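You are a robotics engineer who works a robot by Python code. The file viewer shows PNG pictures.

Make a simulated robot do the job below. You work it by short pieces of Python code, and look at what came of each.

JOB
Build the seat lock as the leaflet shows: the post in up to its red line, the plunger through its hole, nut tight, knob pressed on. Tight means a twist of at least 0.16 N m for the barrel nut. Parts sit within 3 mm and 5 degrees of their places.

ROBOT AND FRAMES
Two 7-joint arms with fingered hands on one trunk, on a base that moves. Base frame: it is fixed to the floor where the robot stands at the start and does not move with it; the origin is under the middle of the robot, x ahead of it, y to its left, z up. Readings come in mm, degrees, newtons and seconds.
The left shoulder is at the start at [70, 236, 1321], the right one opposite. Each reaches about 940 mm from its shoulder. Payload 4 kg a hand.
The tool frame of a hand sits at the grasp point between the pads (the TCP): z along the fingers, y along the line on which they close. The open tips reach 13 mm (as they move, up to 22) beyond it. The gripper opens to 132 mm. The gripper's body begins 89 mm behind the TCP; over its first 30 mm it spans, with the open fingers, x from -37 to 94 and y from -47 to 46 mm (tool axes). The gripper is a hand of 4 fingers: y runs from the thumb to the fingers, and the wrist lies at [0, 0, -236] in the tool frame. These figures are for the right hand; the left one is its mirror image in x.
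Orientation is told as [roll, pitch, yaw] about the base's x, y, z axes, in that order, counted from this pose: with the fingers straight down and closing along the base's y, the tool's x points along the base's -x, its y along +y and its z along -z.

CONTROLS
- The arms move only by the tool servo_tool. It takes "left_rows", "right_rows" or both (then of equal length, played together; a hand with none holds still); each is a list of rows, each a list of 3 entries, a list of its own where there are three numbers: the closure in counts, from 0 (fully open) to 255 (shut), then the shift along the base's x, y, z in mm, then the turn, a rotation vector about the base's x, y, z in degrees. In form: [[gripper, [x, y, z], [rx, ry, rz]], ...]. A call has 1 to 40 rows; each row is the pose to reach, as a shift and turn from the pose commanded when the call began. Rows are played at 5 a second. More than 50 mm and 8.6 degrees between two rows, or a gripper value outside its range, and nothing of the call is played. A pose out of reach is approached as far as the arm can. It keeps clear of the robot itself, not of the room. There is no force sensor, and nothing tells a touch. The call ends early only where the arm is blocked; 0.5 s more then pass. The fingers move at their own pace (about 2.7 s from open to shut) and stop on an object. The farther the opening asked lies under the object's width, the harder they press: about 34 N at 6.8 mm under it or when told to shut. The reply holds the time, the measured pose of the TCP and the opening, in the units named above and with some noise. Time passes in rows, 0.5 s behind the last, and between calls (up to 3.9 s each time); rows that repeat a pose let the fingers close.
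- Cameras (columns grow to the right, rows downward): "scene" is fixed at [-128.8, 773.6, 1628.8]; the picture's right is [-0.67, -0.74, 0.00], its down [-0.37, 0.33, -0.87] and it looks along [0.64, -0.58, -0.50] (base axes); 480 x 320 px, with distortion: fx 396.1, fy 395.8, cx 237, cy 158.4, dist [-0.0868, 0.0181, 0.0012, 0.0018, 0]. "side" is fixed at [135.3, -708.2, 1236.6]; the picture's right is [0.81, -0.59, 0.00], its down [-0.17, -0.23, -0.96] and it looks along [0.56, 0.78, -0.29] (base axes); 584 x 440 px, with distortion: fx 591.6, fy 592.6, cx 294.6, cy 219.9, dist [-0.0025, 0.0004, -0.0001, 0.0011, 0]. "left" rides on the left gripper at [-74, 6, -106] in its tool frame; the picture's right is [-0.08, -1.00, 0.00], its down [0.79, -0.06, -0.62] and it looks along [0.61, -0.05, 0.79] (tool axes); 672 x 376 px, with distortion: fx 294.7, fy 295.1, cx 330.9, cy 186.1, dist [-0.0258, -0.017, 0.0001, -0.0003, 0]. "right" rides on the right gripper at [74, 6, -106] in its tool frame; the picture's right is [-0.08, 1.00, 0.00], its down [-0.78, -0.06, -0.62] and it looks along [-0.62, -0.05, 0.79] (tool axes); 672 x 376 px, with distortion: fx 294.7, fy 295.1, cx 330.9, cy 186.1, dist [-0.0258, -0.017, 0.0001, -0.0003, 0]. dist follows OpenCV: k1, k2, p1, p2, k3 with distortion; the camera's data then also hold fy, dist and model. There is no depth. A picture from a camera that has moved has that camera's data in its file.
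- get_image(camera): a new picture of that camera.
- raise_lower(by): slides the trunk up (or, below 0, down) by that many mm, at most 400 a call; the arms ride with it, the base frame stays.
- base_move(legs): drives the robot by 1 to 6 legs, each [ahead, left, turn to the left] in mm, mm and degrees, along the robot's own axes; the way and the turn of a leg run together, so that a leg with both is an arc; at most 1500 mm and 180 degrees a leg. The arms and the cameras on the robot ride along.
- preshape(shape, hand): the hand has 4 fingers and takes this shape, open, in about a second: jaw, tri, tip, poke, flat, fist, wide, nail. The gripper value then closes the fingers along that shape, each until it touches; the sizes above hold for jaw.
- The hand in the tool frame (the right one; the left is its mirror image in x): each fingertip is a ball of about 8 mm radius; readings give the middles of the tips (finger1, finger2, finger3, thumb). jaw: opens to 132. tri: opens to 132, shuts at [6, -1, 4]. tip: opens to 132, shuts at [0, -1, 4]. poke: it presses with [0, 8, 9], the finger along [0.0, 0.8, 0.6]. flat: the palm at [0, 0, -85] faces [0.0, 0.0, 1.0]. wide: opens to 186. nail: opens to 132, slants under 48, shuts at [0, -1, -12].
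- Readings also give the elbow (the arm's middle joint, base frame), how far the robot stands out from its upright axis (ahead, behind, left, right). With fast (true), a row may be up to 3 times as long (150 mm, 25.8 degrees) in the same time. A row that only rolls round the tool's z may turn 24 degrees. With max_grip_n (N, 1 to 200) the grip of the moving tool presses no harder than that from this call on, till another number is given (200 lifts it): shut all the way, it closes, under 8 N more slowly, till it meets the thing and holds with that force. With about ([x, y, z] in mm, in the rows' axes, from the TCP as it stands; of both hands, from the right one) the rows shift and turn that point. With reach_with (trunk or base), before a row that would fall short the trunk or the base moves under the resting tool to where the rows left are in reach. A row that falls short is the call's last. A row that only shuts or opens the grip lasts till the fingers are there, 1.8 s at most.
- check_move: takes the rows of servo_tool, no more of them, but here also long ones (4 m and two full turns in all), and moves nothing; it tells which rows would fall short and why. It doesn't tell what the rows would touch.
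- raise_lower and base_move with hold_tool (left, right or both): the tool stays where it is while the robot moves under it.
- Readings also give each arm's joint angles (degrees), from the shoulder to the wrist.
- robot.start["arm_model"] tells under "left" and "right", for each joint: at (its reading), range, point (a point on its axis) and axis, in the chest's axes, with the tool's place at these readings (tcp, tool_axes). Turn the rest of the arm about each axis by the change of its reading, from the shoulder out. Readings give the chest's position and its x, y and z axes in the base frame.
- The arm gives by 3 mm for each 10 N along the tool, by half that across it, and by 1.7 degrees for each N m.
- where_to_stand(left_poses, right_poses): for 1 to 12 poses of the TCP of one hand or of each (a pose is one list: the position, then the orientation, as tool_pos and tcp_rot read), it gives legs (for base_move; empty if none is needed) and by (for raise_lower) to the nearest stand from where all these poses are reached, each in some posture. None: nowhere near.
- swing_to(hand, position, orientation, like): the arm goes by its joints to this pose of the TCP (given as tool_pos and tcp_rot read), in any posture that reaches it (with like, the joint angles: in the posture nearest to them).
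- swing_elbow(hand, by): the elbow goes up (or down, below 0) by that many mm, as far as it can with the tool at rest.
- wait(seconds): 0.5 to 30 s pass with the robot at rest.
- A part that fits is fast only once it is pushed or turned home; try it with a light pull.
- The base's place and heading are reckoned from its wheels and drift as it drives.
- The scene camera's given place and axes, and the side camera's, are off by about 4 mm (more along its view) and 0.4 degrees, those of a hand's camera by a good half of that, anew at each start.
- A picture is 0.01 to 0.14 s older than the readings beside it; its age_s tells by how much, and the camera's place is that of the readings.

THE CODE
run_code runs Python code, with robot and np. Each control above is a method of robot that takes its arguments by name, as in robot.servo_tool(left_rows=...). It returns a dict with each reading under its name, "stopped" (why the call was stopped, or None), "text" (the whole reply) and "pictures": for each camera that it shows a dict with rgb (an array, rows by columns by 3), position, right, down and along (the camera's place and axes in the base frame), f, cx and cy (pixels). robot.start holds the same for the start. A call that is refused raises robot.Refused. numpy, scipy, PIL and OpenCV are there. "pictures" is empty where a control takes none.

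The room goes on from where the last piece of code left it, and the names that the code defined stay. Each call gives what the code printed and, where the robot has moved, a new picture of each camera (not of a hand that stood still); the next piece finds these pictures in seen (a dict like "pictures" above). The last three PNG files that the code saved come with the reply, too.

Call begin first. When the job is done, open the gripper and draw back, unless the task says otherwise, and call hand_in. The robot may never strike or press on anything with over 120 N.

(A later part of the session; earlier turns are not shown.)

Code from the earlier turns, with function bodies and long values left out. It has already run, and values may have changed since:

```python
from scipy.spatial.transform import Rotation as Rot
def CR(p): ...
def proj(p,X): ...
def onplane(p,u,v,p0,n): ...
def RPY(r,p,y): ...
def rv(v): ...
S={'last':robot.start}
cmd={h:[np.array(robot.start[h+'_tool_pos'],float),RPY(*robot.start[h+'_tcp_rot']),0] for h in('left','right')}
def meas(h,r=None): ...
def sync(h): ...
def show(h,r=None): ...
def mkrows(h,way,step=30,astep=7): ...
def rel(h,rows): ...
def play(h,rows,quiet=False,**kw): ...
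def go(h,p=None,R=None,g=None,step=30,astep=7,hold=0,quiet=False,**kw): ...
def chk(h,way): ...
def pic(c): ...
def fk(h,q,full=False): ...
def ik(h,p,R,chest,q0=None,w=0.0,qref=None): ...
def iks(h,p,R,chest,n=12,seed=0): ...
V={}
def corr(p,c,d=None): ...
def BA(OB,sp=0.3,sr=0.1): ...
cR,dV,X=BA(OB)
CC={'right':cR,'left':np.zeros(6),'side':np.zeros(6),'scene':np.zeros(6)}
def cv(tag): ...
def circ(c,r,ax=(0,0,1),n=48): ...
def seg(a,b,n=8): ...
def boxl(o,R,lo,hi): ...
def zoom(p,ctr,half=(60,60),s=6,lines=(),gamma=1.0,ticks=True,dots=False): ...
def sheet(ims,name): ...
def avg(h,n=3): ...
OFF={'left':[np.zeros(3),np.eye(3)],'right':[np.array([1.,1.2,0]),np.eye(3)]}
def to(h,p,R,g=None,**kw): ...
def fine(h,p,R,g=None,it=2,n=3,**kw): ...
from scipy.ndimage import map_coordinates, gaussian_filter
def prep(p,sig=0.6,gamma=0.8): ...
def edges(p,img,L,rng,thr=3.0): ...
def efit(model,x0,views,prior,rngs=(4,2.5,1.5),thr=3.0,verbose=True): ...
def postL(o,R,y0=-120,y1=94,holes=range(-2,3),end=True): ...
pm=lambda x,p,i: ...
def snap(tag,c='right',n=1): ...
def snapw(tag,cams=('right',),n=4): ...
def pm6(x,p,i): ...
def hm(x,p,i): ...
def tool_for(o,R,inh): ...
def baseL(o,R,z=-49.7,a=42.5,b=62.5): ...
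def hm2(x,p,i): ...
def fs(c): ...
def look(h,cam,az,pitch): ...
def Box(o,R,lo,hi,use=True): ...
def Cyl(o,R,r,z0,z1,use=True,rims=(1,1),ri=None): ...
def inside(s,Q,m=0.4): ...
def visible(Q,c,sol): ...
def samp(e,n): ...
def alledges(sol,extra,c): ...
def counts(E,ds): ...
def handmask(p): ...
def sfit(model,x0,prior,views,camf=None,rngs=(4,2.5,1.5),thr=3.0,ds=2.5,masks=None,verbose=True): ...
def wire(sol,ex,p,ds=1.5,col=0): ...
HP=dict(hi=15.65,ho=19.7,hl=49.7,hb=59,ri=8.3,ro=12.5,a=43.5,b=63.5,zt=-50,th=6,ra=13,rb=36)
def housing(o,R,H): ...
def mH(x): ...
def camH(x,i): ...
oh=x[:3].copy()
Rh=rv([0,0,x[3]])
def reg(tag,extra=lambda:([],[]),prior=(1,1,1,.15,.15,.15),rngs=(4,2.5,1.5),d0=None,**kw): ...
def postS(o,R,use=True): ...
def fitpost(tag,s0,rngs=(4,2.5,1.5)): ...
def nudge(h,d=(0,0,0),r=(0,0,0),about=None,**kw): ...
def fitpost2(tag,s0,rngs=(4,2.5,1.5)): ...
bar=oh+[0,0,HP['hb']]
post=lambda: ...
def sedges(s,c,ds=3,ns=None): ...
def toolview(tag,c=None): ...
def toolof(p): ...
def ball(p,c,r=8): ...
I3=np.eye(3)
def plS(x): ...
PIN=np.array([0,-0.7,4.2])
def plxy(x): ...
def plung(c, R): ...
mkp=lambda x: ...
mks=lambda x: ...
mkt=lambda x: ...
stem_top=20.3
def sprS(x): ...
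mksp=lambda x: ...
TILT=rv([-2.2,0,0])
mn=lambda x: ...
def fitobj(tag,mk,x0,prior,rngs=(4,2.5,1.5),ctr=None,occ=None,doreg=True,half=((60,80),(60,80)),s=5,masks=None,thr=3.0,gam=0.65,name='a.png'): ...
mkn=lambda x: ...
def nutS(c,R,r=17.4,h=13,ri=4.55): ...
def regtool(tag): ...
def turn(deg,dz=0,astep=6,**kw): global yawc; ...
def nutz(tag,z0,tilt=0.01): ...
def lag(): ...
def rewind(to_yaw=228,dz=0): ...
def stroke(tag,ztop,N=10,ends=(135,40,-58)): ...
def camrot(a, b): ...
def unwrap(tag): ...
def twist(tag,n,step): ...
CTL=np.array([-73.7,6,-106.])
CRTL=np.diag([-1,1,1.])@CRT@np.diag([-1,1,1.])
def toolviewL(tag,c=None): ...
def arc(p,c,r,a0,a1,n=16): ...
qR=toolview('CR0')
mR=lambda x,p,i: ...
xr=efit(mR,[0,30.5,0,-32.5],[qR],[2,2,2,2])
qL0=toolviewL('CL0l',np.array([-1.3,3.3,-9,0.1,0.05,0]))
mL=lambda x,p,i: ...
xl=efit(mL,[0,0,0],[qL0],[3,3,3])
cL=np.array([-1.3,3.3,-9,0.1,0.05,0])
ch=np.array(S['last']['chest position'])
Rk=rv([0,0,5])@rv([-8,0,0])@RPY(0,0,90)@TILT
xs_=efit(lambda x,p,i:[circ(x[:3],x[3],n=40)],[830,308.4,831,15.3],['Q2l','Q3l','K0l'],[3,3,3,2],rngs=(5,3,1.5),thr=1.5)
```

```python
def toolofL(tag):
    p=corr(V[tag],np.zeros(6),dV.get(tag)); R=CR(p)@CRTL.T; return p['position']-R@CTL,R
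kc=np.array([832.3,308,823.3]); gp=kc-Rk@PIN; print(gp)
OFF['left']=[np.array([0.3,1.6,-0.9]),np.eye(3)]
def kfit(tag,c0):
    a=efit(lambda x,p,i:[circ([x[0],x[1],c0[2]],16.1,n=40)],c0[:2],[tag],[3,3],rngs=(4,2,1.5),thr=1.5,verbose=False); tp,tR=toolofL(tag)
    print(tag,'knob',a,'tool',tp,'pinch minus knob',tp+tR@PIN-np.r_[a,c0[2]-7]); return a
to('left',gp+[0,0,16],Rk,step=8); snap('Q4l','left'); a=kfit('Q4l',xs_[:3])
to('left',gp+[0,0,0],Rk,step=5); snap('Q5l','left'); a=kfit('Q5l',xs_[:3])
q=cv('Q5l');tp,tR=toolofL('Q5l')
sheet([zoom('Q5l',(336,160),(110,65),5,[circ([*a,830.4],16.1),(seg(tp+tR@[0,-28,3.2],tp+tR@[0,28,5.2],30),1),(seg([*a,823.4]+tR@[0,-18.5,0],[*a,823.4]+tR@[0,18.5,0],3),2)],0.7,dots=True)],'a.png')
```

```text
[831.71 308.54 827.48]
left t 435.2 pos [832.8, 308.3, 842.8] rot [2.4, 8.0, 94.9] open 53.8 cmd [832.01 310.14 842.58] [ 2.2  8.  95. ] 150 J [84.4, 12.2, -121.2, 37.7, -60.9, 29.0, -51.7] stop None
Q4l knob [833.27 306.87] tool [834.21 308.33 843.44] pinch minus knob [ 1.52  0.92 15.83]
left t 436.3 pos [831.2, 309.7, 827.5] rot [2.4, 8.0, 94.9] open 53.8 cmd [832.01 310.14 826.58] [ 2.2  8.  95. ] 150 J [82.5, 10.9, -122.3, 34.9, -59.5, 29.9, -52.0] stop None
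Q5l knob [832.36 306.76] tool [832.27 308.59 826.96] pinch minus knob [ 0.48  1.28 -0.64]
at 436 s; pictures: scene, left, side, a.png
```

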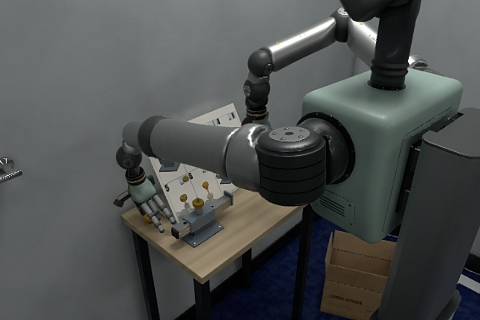

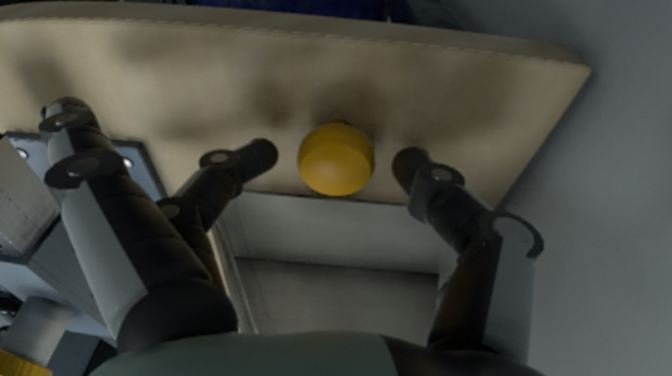

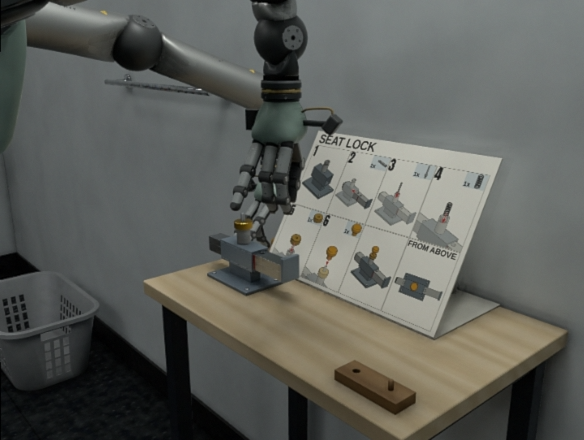

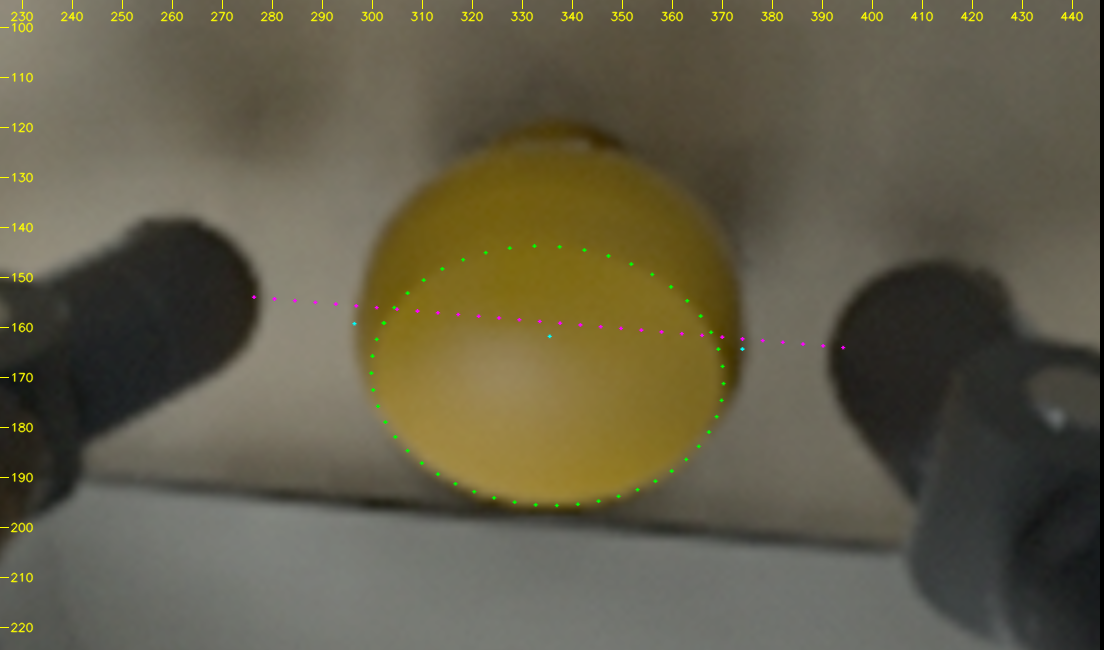

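```python
nudge('left',(-0.2,-1.2,0),step=2,quiet=True)
go('left',g=172,hold=1,quiet=True); snap('Q6l','left')
r=go('left',g=212,hold=7,max_grip_n=12); print(r['left_fingertips']); snap('Q7l','left')
r=nudge('left',(0,0,9),step=3); print(r['left_fingertips']); snap('Q8l','left'); snap('Q8c','scene')
sheet([zoom(t,(336,160),(65,55),4,[],0.7) for t in('Q6l','Q7l','Q8l')],'a.png')
```

```text
left t 440.5 pos [833.3, 308.4, 826.2] rot [2.3, 8.1, 95.0] open 31.5 cmd [831.81 308.94 826.58] [ 2.2  8.  95. ] 212 J [82.5, 10.8, -122.3, 34.9, -59.5, 29.8, -51.9] stop None
[[-23.1, 79.2, 2.7], [-0.3, 23.2, 4.8], [23.2, 78.6, 2.9], [0.1, -24.7, 3.3]]
left t 441.5 pos [830.9, 307.9, 836.4] rot [2.3, 8.1, 95.0] open 31.5 cmd [831.81 308.94 835.58] [ 2.2  8.  95. ] 212 J [83.8, 12.1, -121.1, 37.5, -60.4, 28.6, -51.6] stop None
[[-23.1, 79.2, 2.7], [-0.3, 23.2, 4.8], [23.2, 78.6, 2.9], [0.1, -24.7, 3.3]]
at 442 s; pictures: scene, left, side, a.png
```

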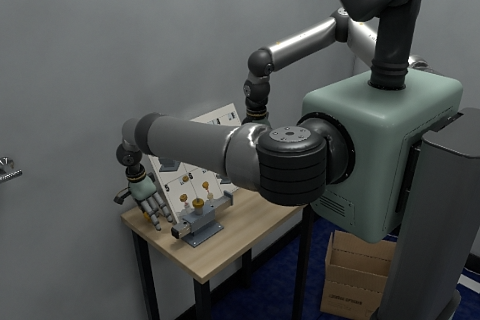

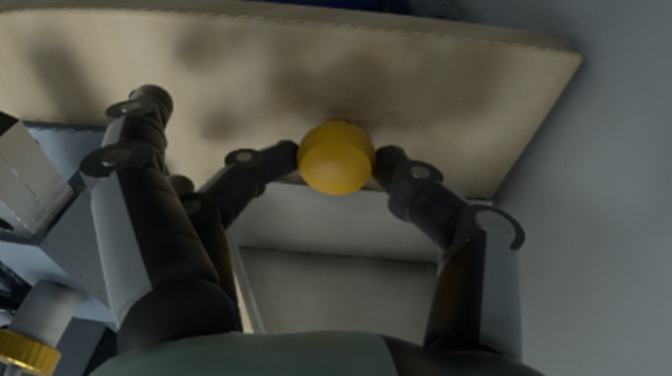

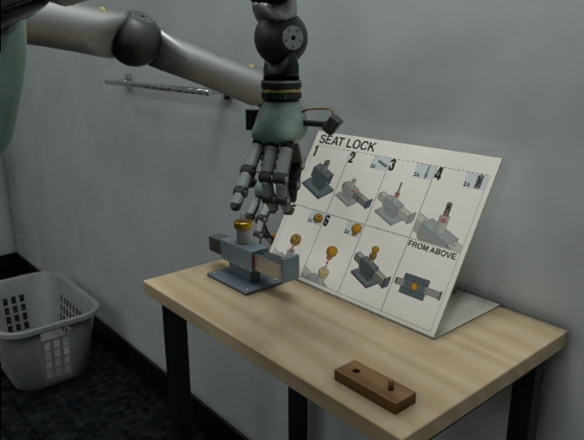

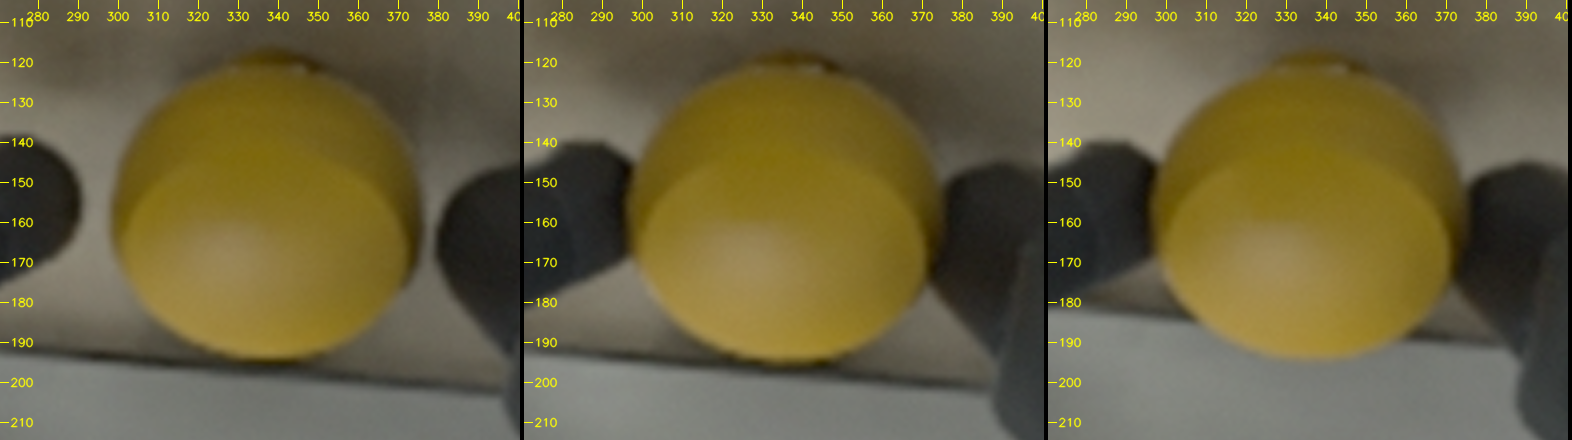

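```python
nudge('left',(0,12,60),step=8,quiet=True)
go('left',(790,335,990),step=12,quiet=True)
Rk2=rv([0,0,-85])@Rk
go('left',(730,290,1000),Rk2,step=12,astep=5,quiet=True)
kb=bar+[0,0,stem_top+18]           # knob foot
pk=kb+[0,0,22.7]-Rk2@PIN
to('left',pk+[0,0,15],Rk2,step=12,quiet=True)
r=to('left',pk,Rk2,step=6); print(r['left_fingertips'])
r=robot.preshape(shape='jaw',hand='right');S['last']=r;cmd['right'][2]=0
pO,RO=look('right',bar+[-75,-205,18],70,42); print(pO)
r=chk('right',[(pO+[-20,-60,50],RO),(pO,RO)])
```

```text
left t 453.9 pos [684.7, 214.6, 981.7] rot [2.5, 8.0, 10.1] open 31.1 cmd [684.87 216.8  980.34] [ 2.2  8.  10. ] 212 J [108.4, 16.5, -120.7, 88.7, -69.0, 25.4, -100.1] stop None
[[-23.1, 78.1, 3.8], [-0.3, 23.2, 4.8], [23.7, 78.4, 4.0], [0.1, -24.7, 3.3]]
[658.6  128.07 918.12]
every row is in reach
right fingertips at the last pose, as now bent (base frame): [[586.0, 141.0, 897.0], [590.0, 156.0, 914.0], [593.0, 170.0, 932.0], [727.0, 105.0, 915.0]]
at 455 s; pictures: scene, right, left, side
```

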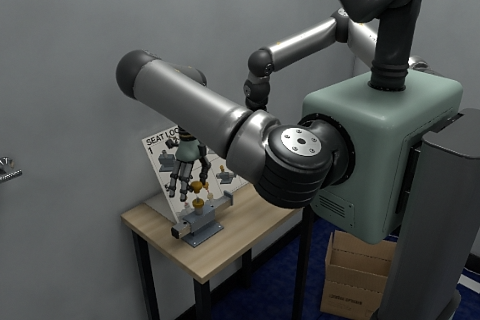

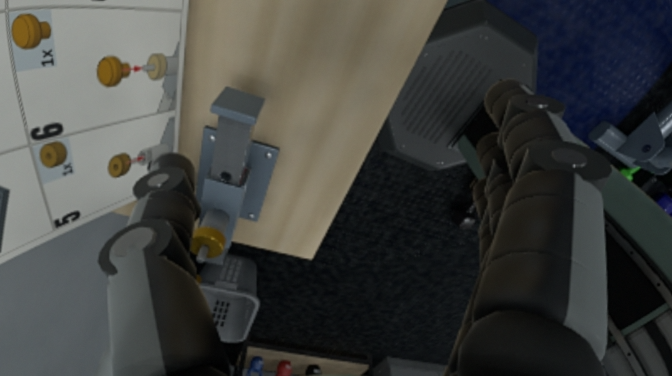

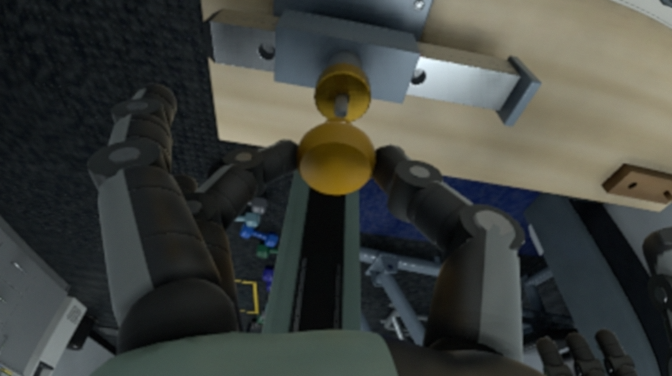

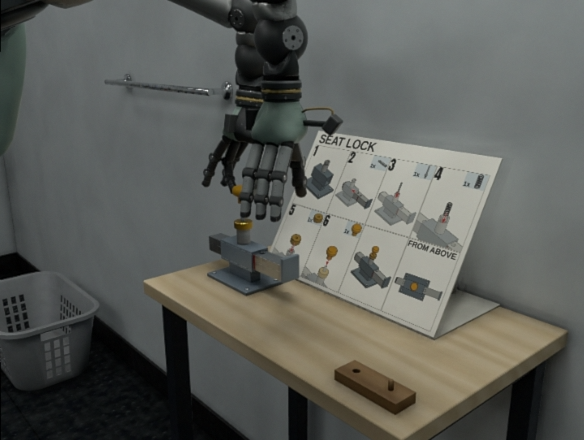

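```python
play('right',mkrows('right',[(pO+[-20,-60,50],RO),(pO,RO)],step=15))
nutF=[Cyl(bar,I3,17.4,-6.6,4.3)]
stemS=[Cyl(bar+[-0.2,0.1,stem_top],I3,3.85,-15,0,rims=(0,1))]
def knobS(c,R): # c: foot of the neck
    return [Cyl(c,R,8.3,0,12,rims=(1,0)),Cyl(c,R,18.2,20.5,24.5,rims=(0,0)),Cyl(c,R,16,14,29.3,use=False)],[('c',c+R[:,2]*29.5,R,16.1)]
mkk=lambda x:knobS(bar+x[:3],rv([x[3],x[4],0]))
snap('J0');snap('J0l','left')
dL=np.array([0,2,0,0,0,-0.3])
ext=lambda:(post()[0]+nutF+stemS+[dict(a,use=False) for a in mkk([0,0,38,0,0])[0]],post()[1])
reg('J0',ext,prior=(2,2,2,.3,.3,.4)); dL=reg('J0l',ext,prior=(2.5,2.5,2.5,.3,.3,.4),rngs=(6,3,1.5))
so,ex=housing(oh,Rh,HP)
sheet([zoom(t,bar+[0,0,25],h,5,wire(so+post()[0]+nutF+stemS,ex,t,ds=2,col=2)+wire(*mkk([0,0,38.3,0,0]),t,ds=2),0.7,dots=True) for t,h in(('J0',(60,90)),('J0l',(70,90)))],'a.png')
```

```text
right t 459.1 pos [657.4, 125.9, 918.0] rot [0.6, -48.0, 70.2] open 131.6 cmd [658.6  128.07 918.12] [  0. -48.  70.] 0 J [74.7, 43.2, -104.7, 111.2, -21.3, -9.6, -17.3] stop None
fit [-2.11 -1.    1.29  0.02  0.12 -0.4 ] n 567 med 0.29 
 sd [0.28 0.23 0.24 0.06 0.08 0.06]
fit [ 0.51  0.63  1.1   0.06  0.53 -0.66] n 489 med 0.27 
 sd [0.35 0.26 0.2  0.06 0.09 0.04]
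at 459 s; pictures: scene, right, side, a.png
```

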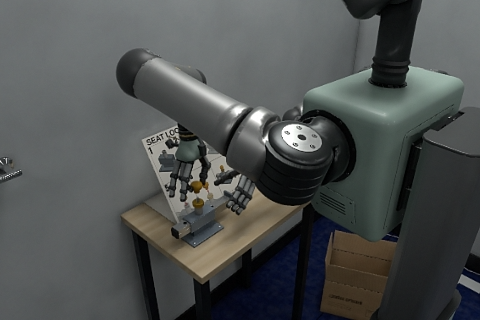

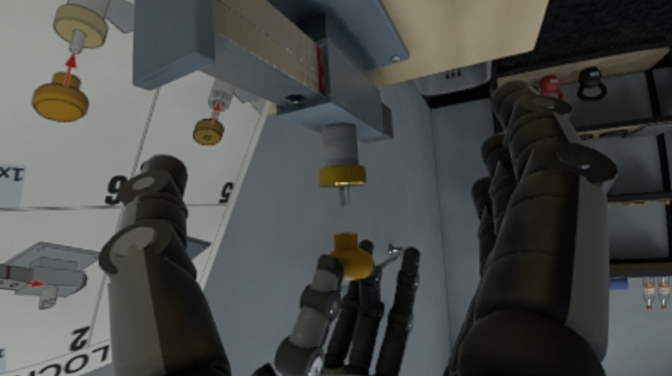

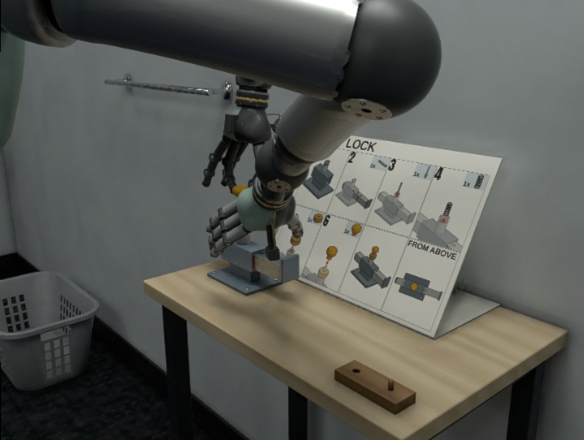

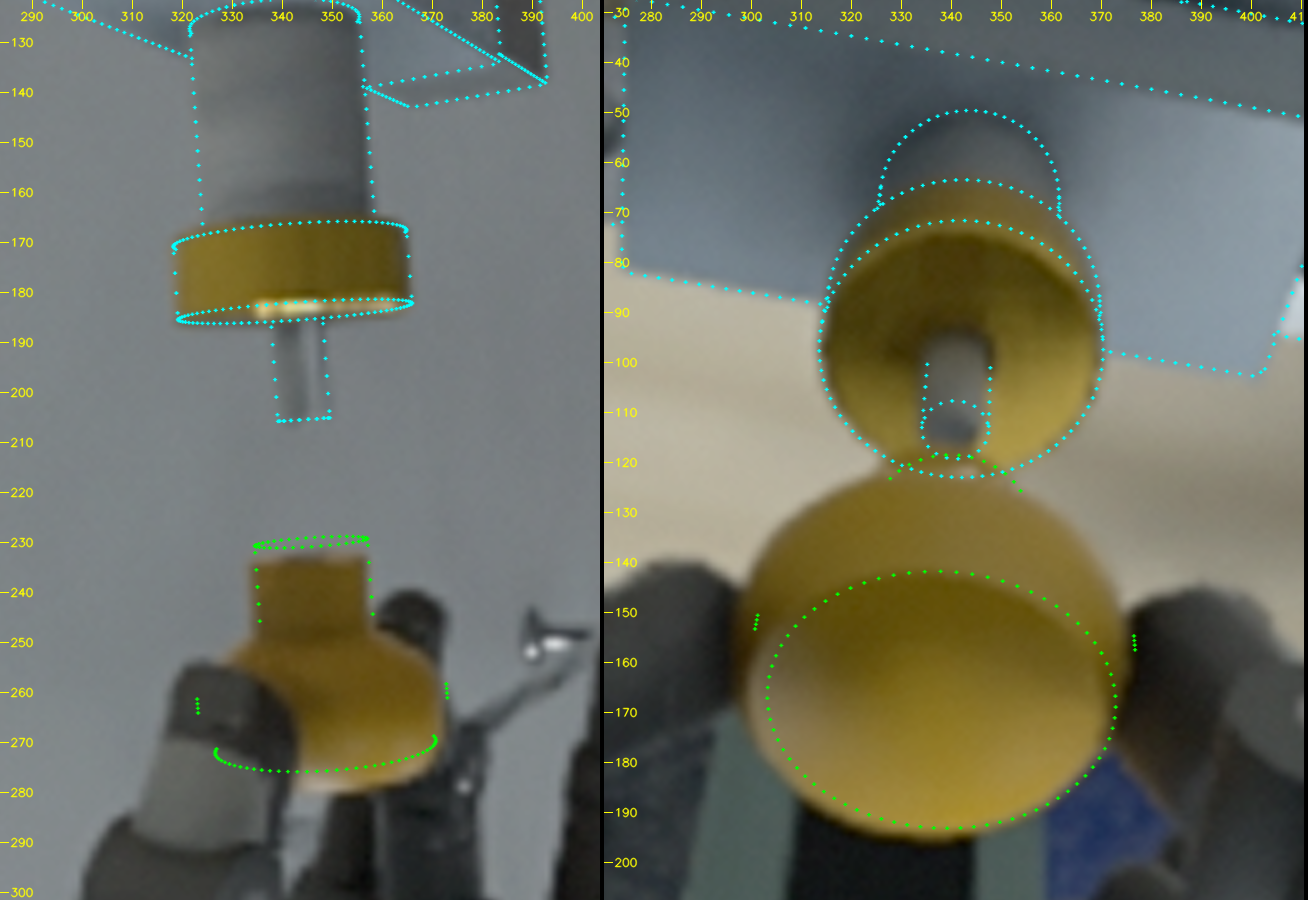

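```python
def knobS(c,R):
    return [Cyl(c,R,8.55,0,12,rims=(1,0)),Cyl(c,R,18.25,19.5,25,rims=(0,0)),Cyl(c,R,15.8,14.5,29.5,use=False)],[('c',c+R[:,2]*30,R,16.0)]
x=fitobj('J0',mkk,[0.6,1.2,40.8,0,0],[3,3,3,3,3],ctr=bar+[0,0,40],occ=nutF+stemS,half=((45,65),(55,65)),s=7,doreg=False,thr=1.5,rngs=(3,2,1.5))
```

```text
fit [ 2.18  1.81 41.28 -0.18 -0.02] n 232 med 0.26 
 sd [0.13 0.14 0.08 0.27 0.2 ]
at 459 s; pictures: a.png
```

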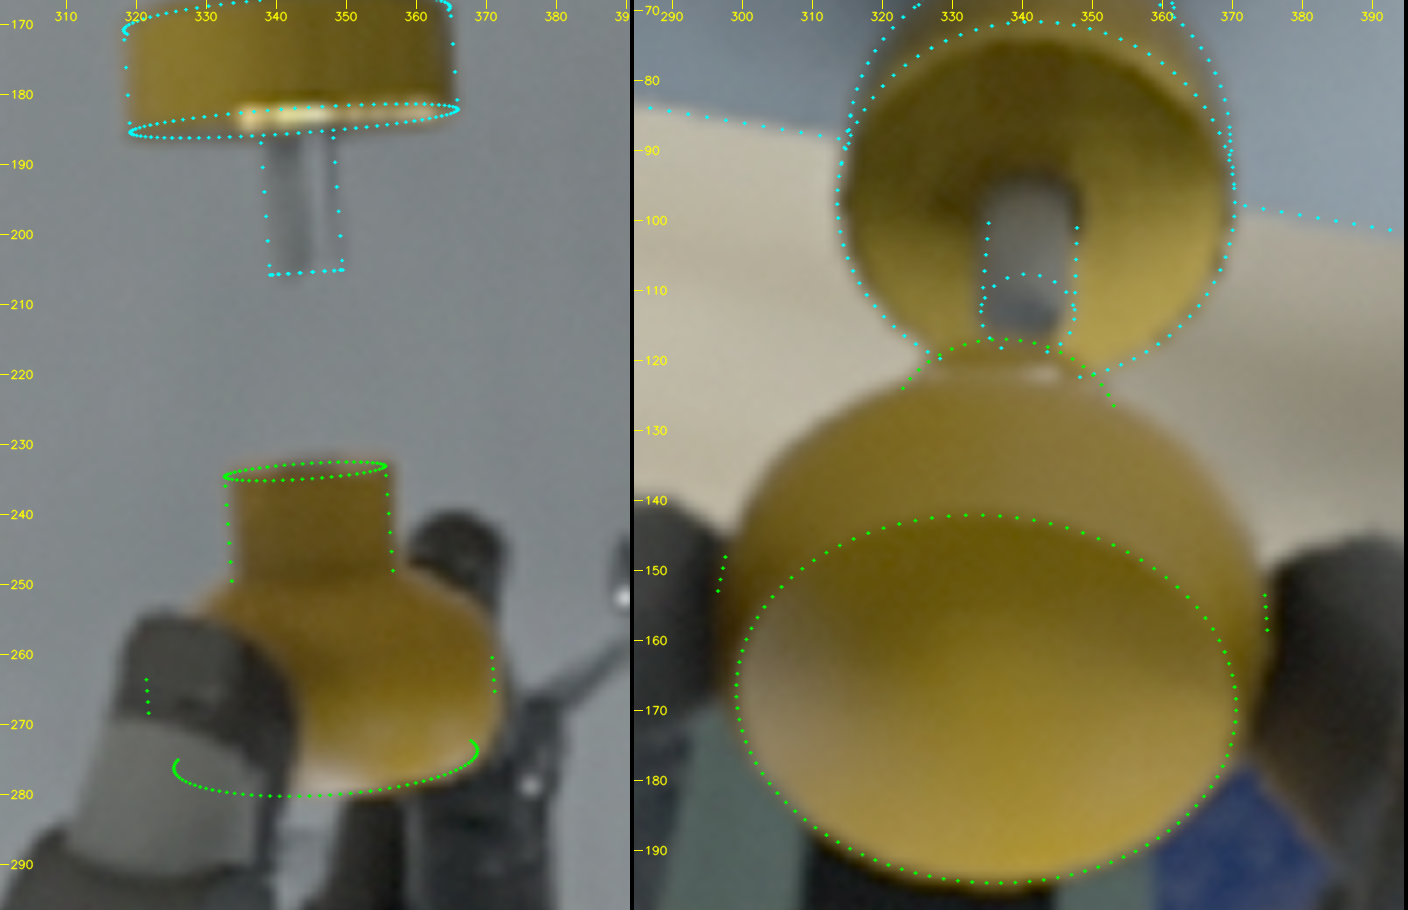

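```python
nudge('left',(-1.9,-1.6,-17),step=4)
snap('J1');snap('J1l','left')
x=fitobj('J1',mkk,[0,0.2,24.3,0,0],[3,3,3,1,1],ctr=bar+[0,0,28],occ=nutF+stemS,half=((40,50),(50,55)),s=8,thr=1.5,rngs=(3,2,1.5))
def lateral(tag,zs,r,rng=2.5):
    p=cv(tag); c=bar-p['position'];c[2]=0;c/=np.linalg.norm(c); s=np.array([c[1],-c[0],0]); img=prep(p); out=[]
    for sg in(-1,1):
        L=seg(bar+s*sg*r+[0,0,zs[0]],bar+s*sg*r+[0,0,zs[1]],10); e,n,ok=edges(p,img,L,rng,1.0)
        out.append(np.median([(onplane(p,*u,bar,c)-bar)@s for u in e[ok]]))
    return np.round([np.mean(out),(out[1]-out[0])/2],2),s
print('stem',lateral('J1',(8,18),3.9),'neck',lateral('J1',(x[2]+1.5,x[2]+9),8.5),'nut',lateral('J1',(-5,3),17.4))
```

```text
left t 460.4 pos [683.3, 214.6, 964.0] rot [2.6, 8.0, 10.0] open 31.1 cmd [682.97 215.2  963.34] [ 2.2  8.  10. ] 212 J [105.9, 16.2, -121.4, 88.2, -67.5, 23.4, -99.8] stop None
fit [-1.17  0.25 23.27 -0.29  0.41] n 235 med 0.23 
 sd [0.12 0.16 0.07 0.31 0.2 ]
stem (array([-0.55,  4.02]), array([ 0.94, -0.35,  0.  ])) neck (array([-1.2,  8.6]), array([ 0.94, -0.35,  0.  ])) nut (array([ 0.08, 17.25]), array([ 0.94, -0.35,  0.  ]))
at 460 s; pictures: scene, left, side, a.png
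```

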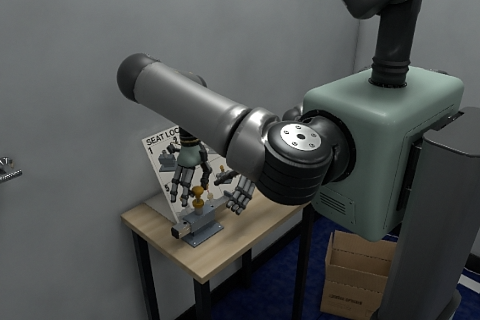

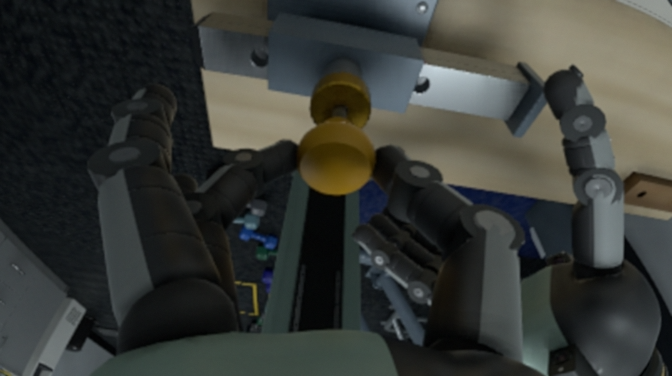

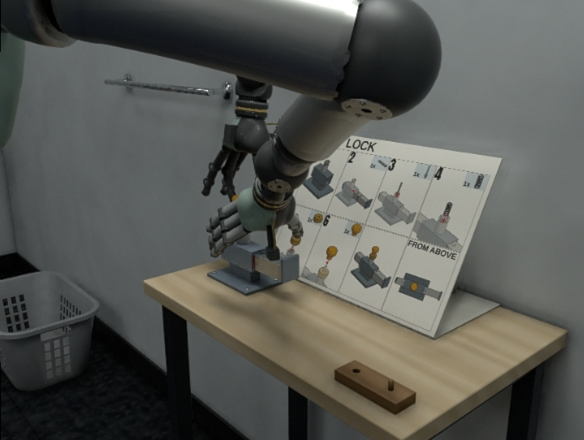

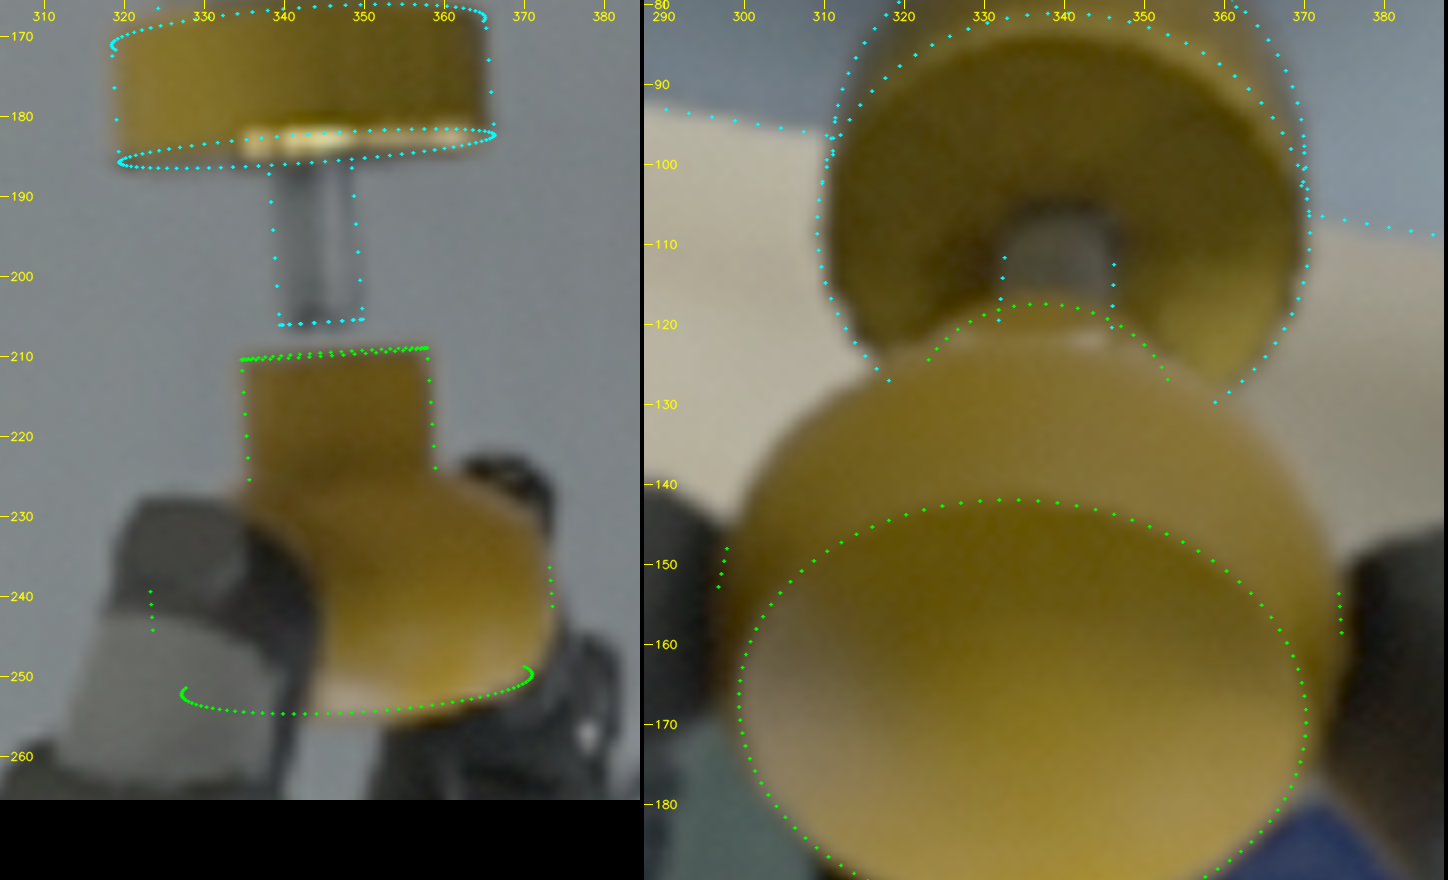

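```python
nudge('left',(0.9,-0.1,-1.5),step=2,quiet=True)
snap('J2');snap('J2l','left')
x=fitobj('J2',mkk,[-0.3,0.2,21.8,0,0],[3,3,3,1,1],ctr=bar+[0,0,28],occ=nutF+stemS,half=((40,50),(50,55)),s=8,thr=1.5,rngs=(3,2,1.5))
print('neck',lateral('J2',(x[2]+1.5,x[2]+9),8.5))
if np.hypot(x[0]+0.3,x[1]-0.15)<0.6:
    r=nudge('left',(0,0,-5.5),step=1); print(r['left_fingertips'])
    snap('J3');snap('J3l','left')
    x=fitobj('J3',mkk,[-0.3,0.2,x[2]-5,0,0],[3,3,3,2,2],ctr=bar+[0,0,24],occ=nutF+stemS,half=((40,50),(50,55)),s=8,thr=1.5,rngs=(5,2,1.5),name='b.png')
```

```text
fit [-0.12 -0.44 22.36 -0.62  0.56] n 234 med 0.23 
 sd [0.13 0.16 0.07 0.31 0.21]
neck (array([-0.14,  8.55]), array([ 0.94, -0.35,  0.  ]))
at 461 s; pictures: scene, side, a.png
```

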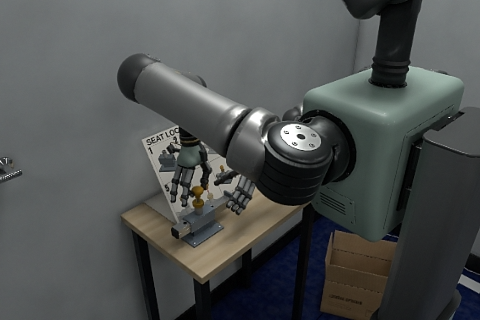

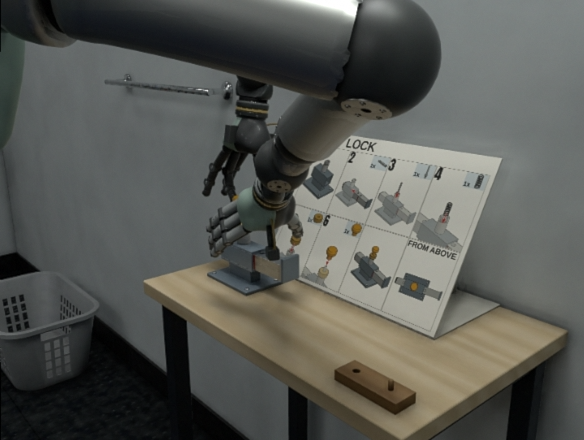

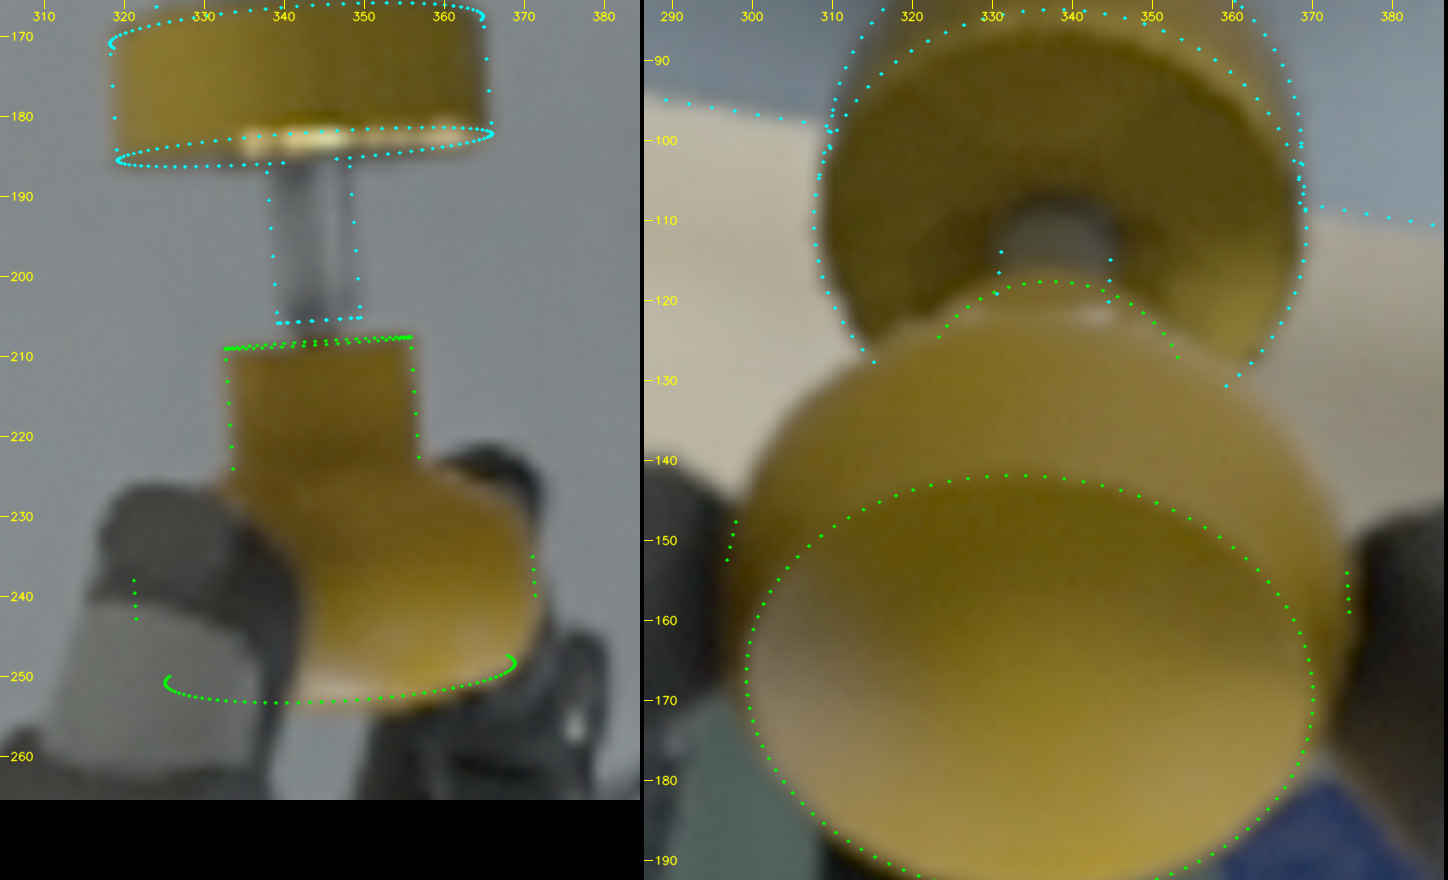

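```python
nudge('left',(-0.1,0.45,-0.5),step=2,quiet=True)
r=nudge('left',(0,0,-5.5),step=1); print(r['left_fingertips'])
snap('J3');snap('J3l','left')
x=fitobj('J3',mkk,[-0.3,0.1,16.8,0,0],[3,3,3,2,2],ctr=bar+[0,0,24],occ=nutF+stemS,half=((40,50),(50,55)),s=8,thr=1.5,rngs=(5,2,1.5))
```

```text
left t 462.7 pos [683.8, 213.6, 956.0] rot [2.6, 8.0, 10.0] open 31.1 cmd [683.77 215.55 955.84] [ 2.2  8.  10. ] 212 J [105.1, 15.9, -121.7, 87.6, -67.0, 23.0, -100.0] stop None
[[-23.1, 78.1, 3.8], [-0.3, 23.2, 4.8], [23.7, 78.4, 4.0], [0.1, -24.7, 3.3]]
fit [-0.37 -0.22 15.77 -0.64  0.53] n 226 med 0.21 
 sd [0.14 0.18 0.07 0.35 0.21]
at 463 s; pictures: scene, left, side, a.png
```

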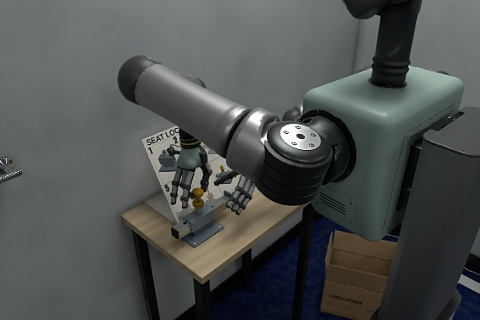

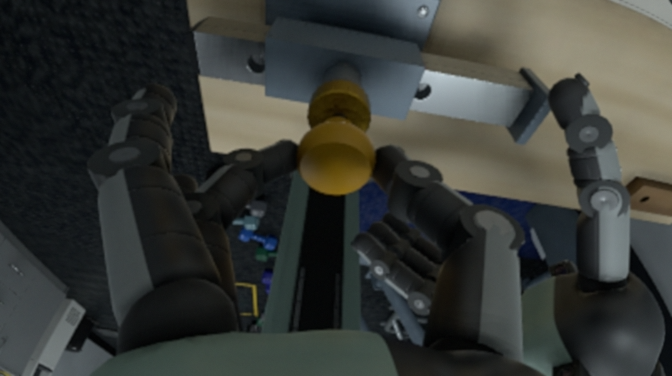

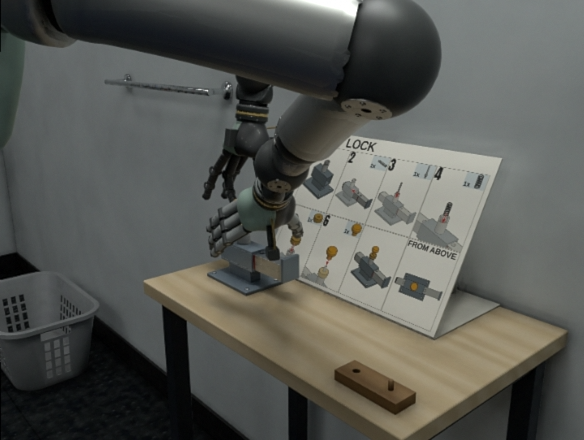

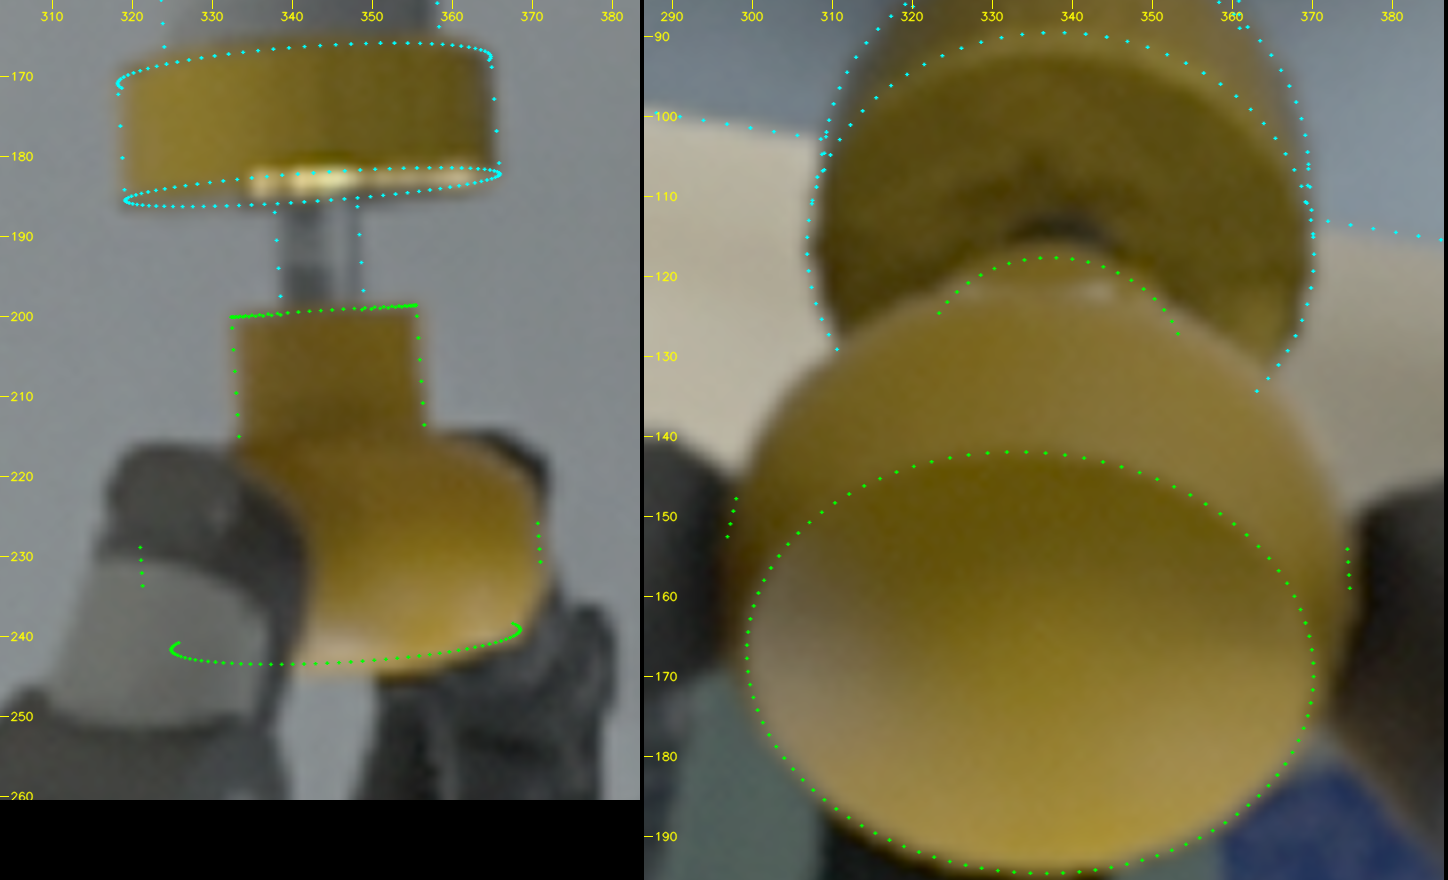

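```python
def gap(tag,ref='J3'):
    p=dict(cv(ref)); p['rgb']=V[tag]['rgb']; a=np.asarray(p['rgb'],float); Y=(a[...,0]+a[...,1])/2-a[...,2]
    c=p['position']-bar; c[2]=0;c/=np.linalg.norm(c); s=np.array([-c[1],c[0],0]); zs=np.arange(-2,32,0.1); ys=[]
    for u in(-7,-6,-5.3,5.3,6,7):
        uv=proj(p,bar+s*u+np.outer(zs,[0,0,1])); ys.append(map_coordinates(Y,[uv[:,1],uv[:,0]],order=1))
    y=np.mean(ys,0); lo=np.where(y<0.5*np.median(y[(zs>-1)&(zs<2)]))[0]; lo=lo[zs[lo]<23]
    return (round(zs[lo[0]],1),round(zs[lo[-1]],1),round(zs[lo[-1]]-zs[lo[0]],1)) if len(lo) else None
print(gap('J3')); z0=cmd['left'][0][2]; tags=[]
for i in range(5):
    r=nudge('left',(0,0,-2),step=1,quiet=True); t='JP%d'%i; snap(t);snap(t+'l','left'); tags.append(t); g=gap(t)
    print('down',round(z0-cmd['left'][0][2],1),'gap',g,r['left_tool_pos'],r['left_opening'],r['left_fingertips'][1::2])
    if g is None or g[1]-(15.8-2*(i+1))>3: break
sheet([zoom(t,(345,205),(32,45),4,[],0.7) for t in tags],'a.png')
```

```text
(np.float64(4.8), np.float64(16.1), np.float64(11.3))
down 2.0 gap (np.float64(4.8), np.float64(13.6), np.float64(8.8)) [683.4, 215.3, 954.2] 31.1 [[-0.3, 23.2, 4.8], [0.1, -24.7, 3.3]]
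down 4.0 gap (np.float64(4.8), np.float64(12.0), np.float64(7.2)) [683.9, 212.9, 952.8] 31.1 [[-0.3, 23.2, 4.8], [0.1, -24.7, 3.3]]
down 6.0 gap (np.float64(4.8), np.float64(10.3), np.float64(5.5)) [682.9, 213.5, 951.3] 31.1 [[-0.3, 23.2, 4.8], [0.1, -24.7, 3.3]]
down 8.0 gap (np.float64(4.7), np.float64(9.7), np.float64(5.0)) [683.6, 213.7, 949.6] 31.1 [[-0.3, 23.2, 4.8], [0.1, -24.9, 3.1]]
down 10.0 gap (np.float64(4.8), np.float64(9.8), np.float64(5.0)) [683.2, 213.8, 949.4] 31.0 [[-0.3, 23.2, 4.8], [0.1, -24.9, 3.1]]
at 466 s; pictures: scene, left, side, a.png
```

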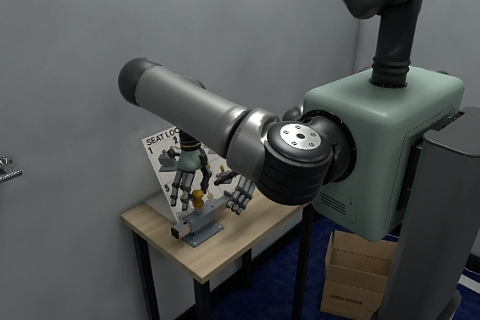

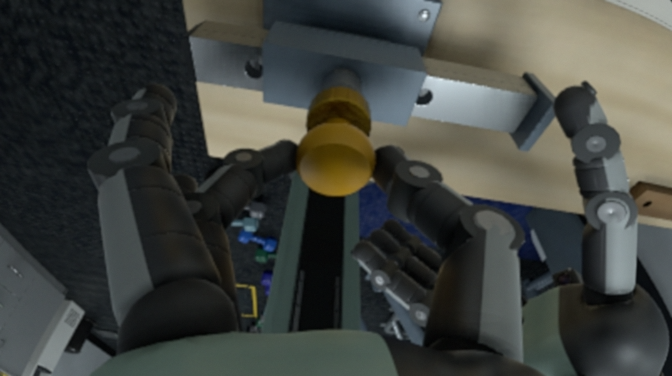

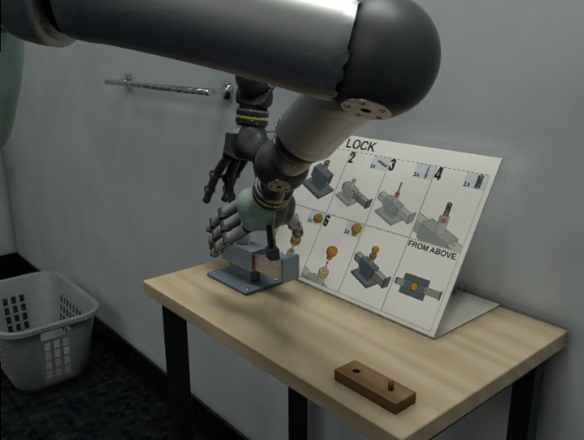

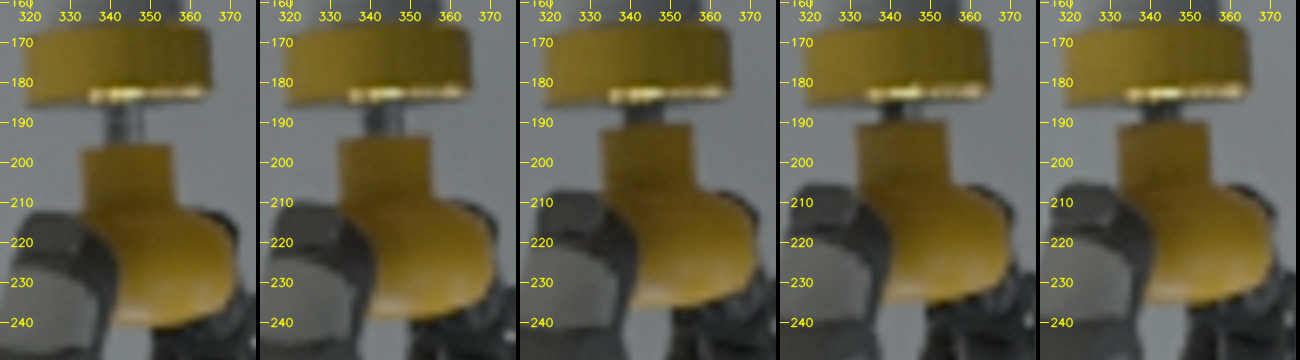

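```python
nudge('left',(0,0,3),step=1.5,quiet=True)
go('left',g=160,hold=3); snap('JR0'); print(gap('JR0'))
nudge('left',(0,0,32),step=6,quiet=True)
Rv=RPY(0,0,10)@TILT
c=cmd['left'][0]+cmd['left'][1]@PIN; print(c)
go('left',c-Rv@PIN,Rv,astep=3,quiet=True)
r=go('left',g=243,hold=4,max_grip_n=200); print(r['left_fingertips'])
snap('JR1');snap('JR1l','left'); print(gap('JR1'))
sheet([zoom('JR1',(345,225),(55,75),5,[],0.7),zoom('JR1l',(336,140),(60,75),5,[],0.7)],'a.png')
```

```text
left t 469.1 pos [684.0, 214.1, 949.0] rot [2.5, 8.0, 10.0] open 48.3 cmd [683.77 215.55 948.84] [ 2.2  8.  10. ] 160 J [104.4, 15.8, -121.9, 87.2, -66.6, 22.4, -100.2] stop None
(np.float64(4.9), np.float64(9.9), np.float64(5.0))
[683.29 214.92 976.66]
left t 474.4 pos [683.3, 214.9, 981.5] rot [2.1, -0.2, 9.9] open 6.6 cmd [683.19 215.45 980.88] [ 2.2  0.  10. ] 243 J [108.8, 19.1, -119.4, 97.5, -67.0, 14.2, -93.5] stop None
[[-22.8, 101.6, -12.1], [0.2, 11.6, 5.1], [23.1, 102.1, -12.6], [0.0, -12.9, 2.7]]
(np.float64(4.8), np.float64(9.7), np.float64(4.9))
at 474 s; pictures: scene, left, side, a.png
```

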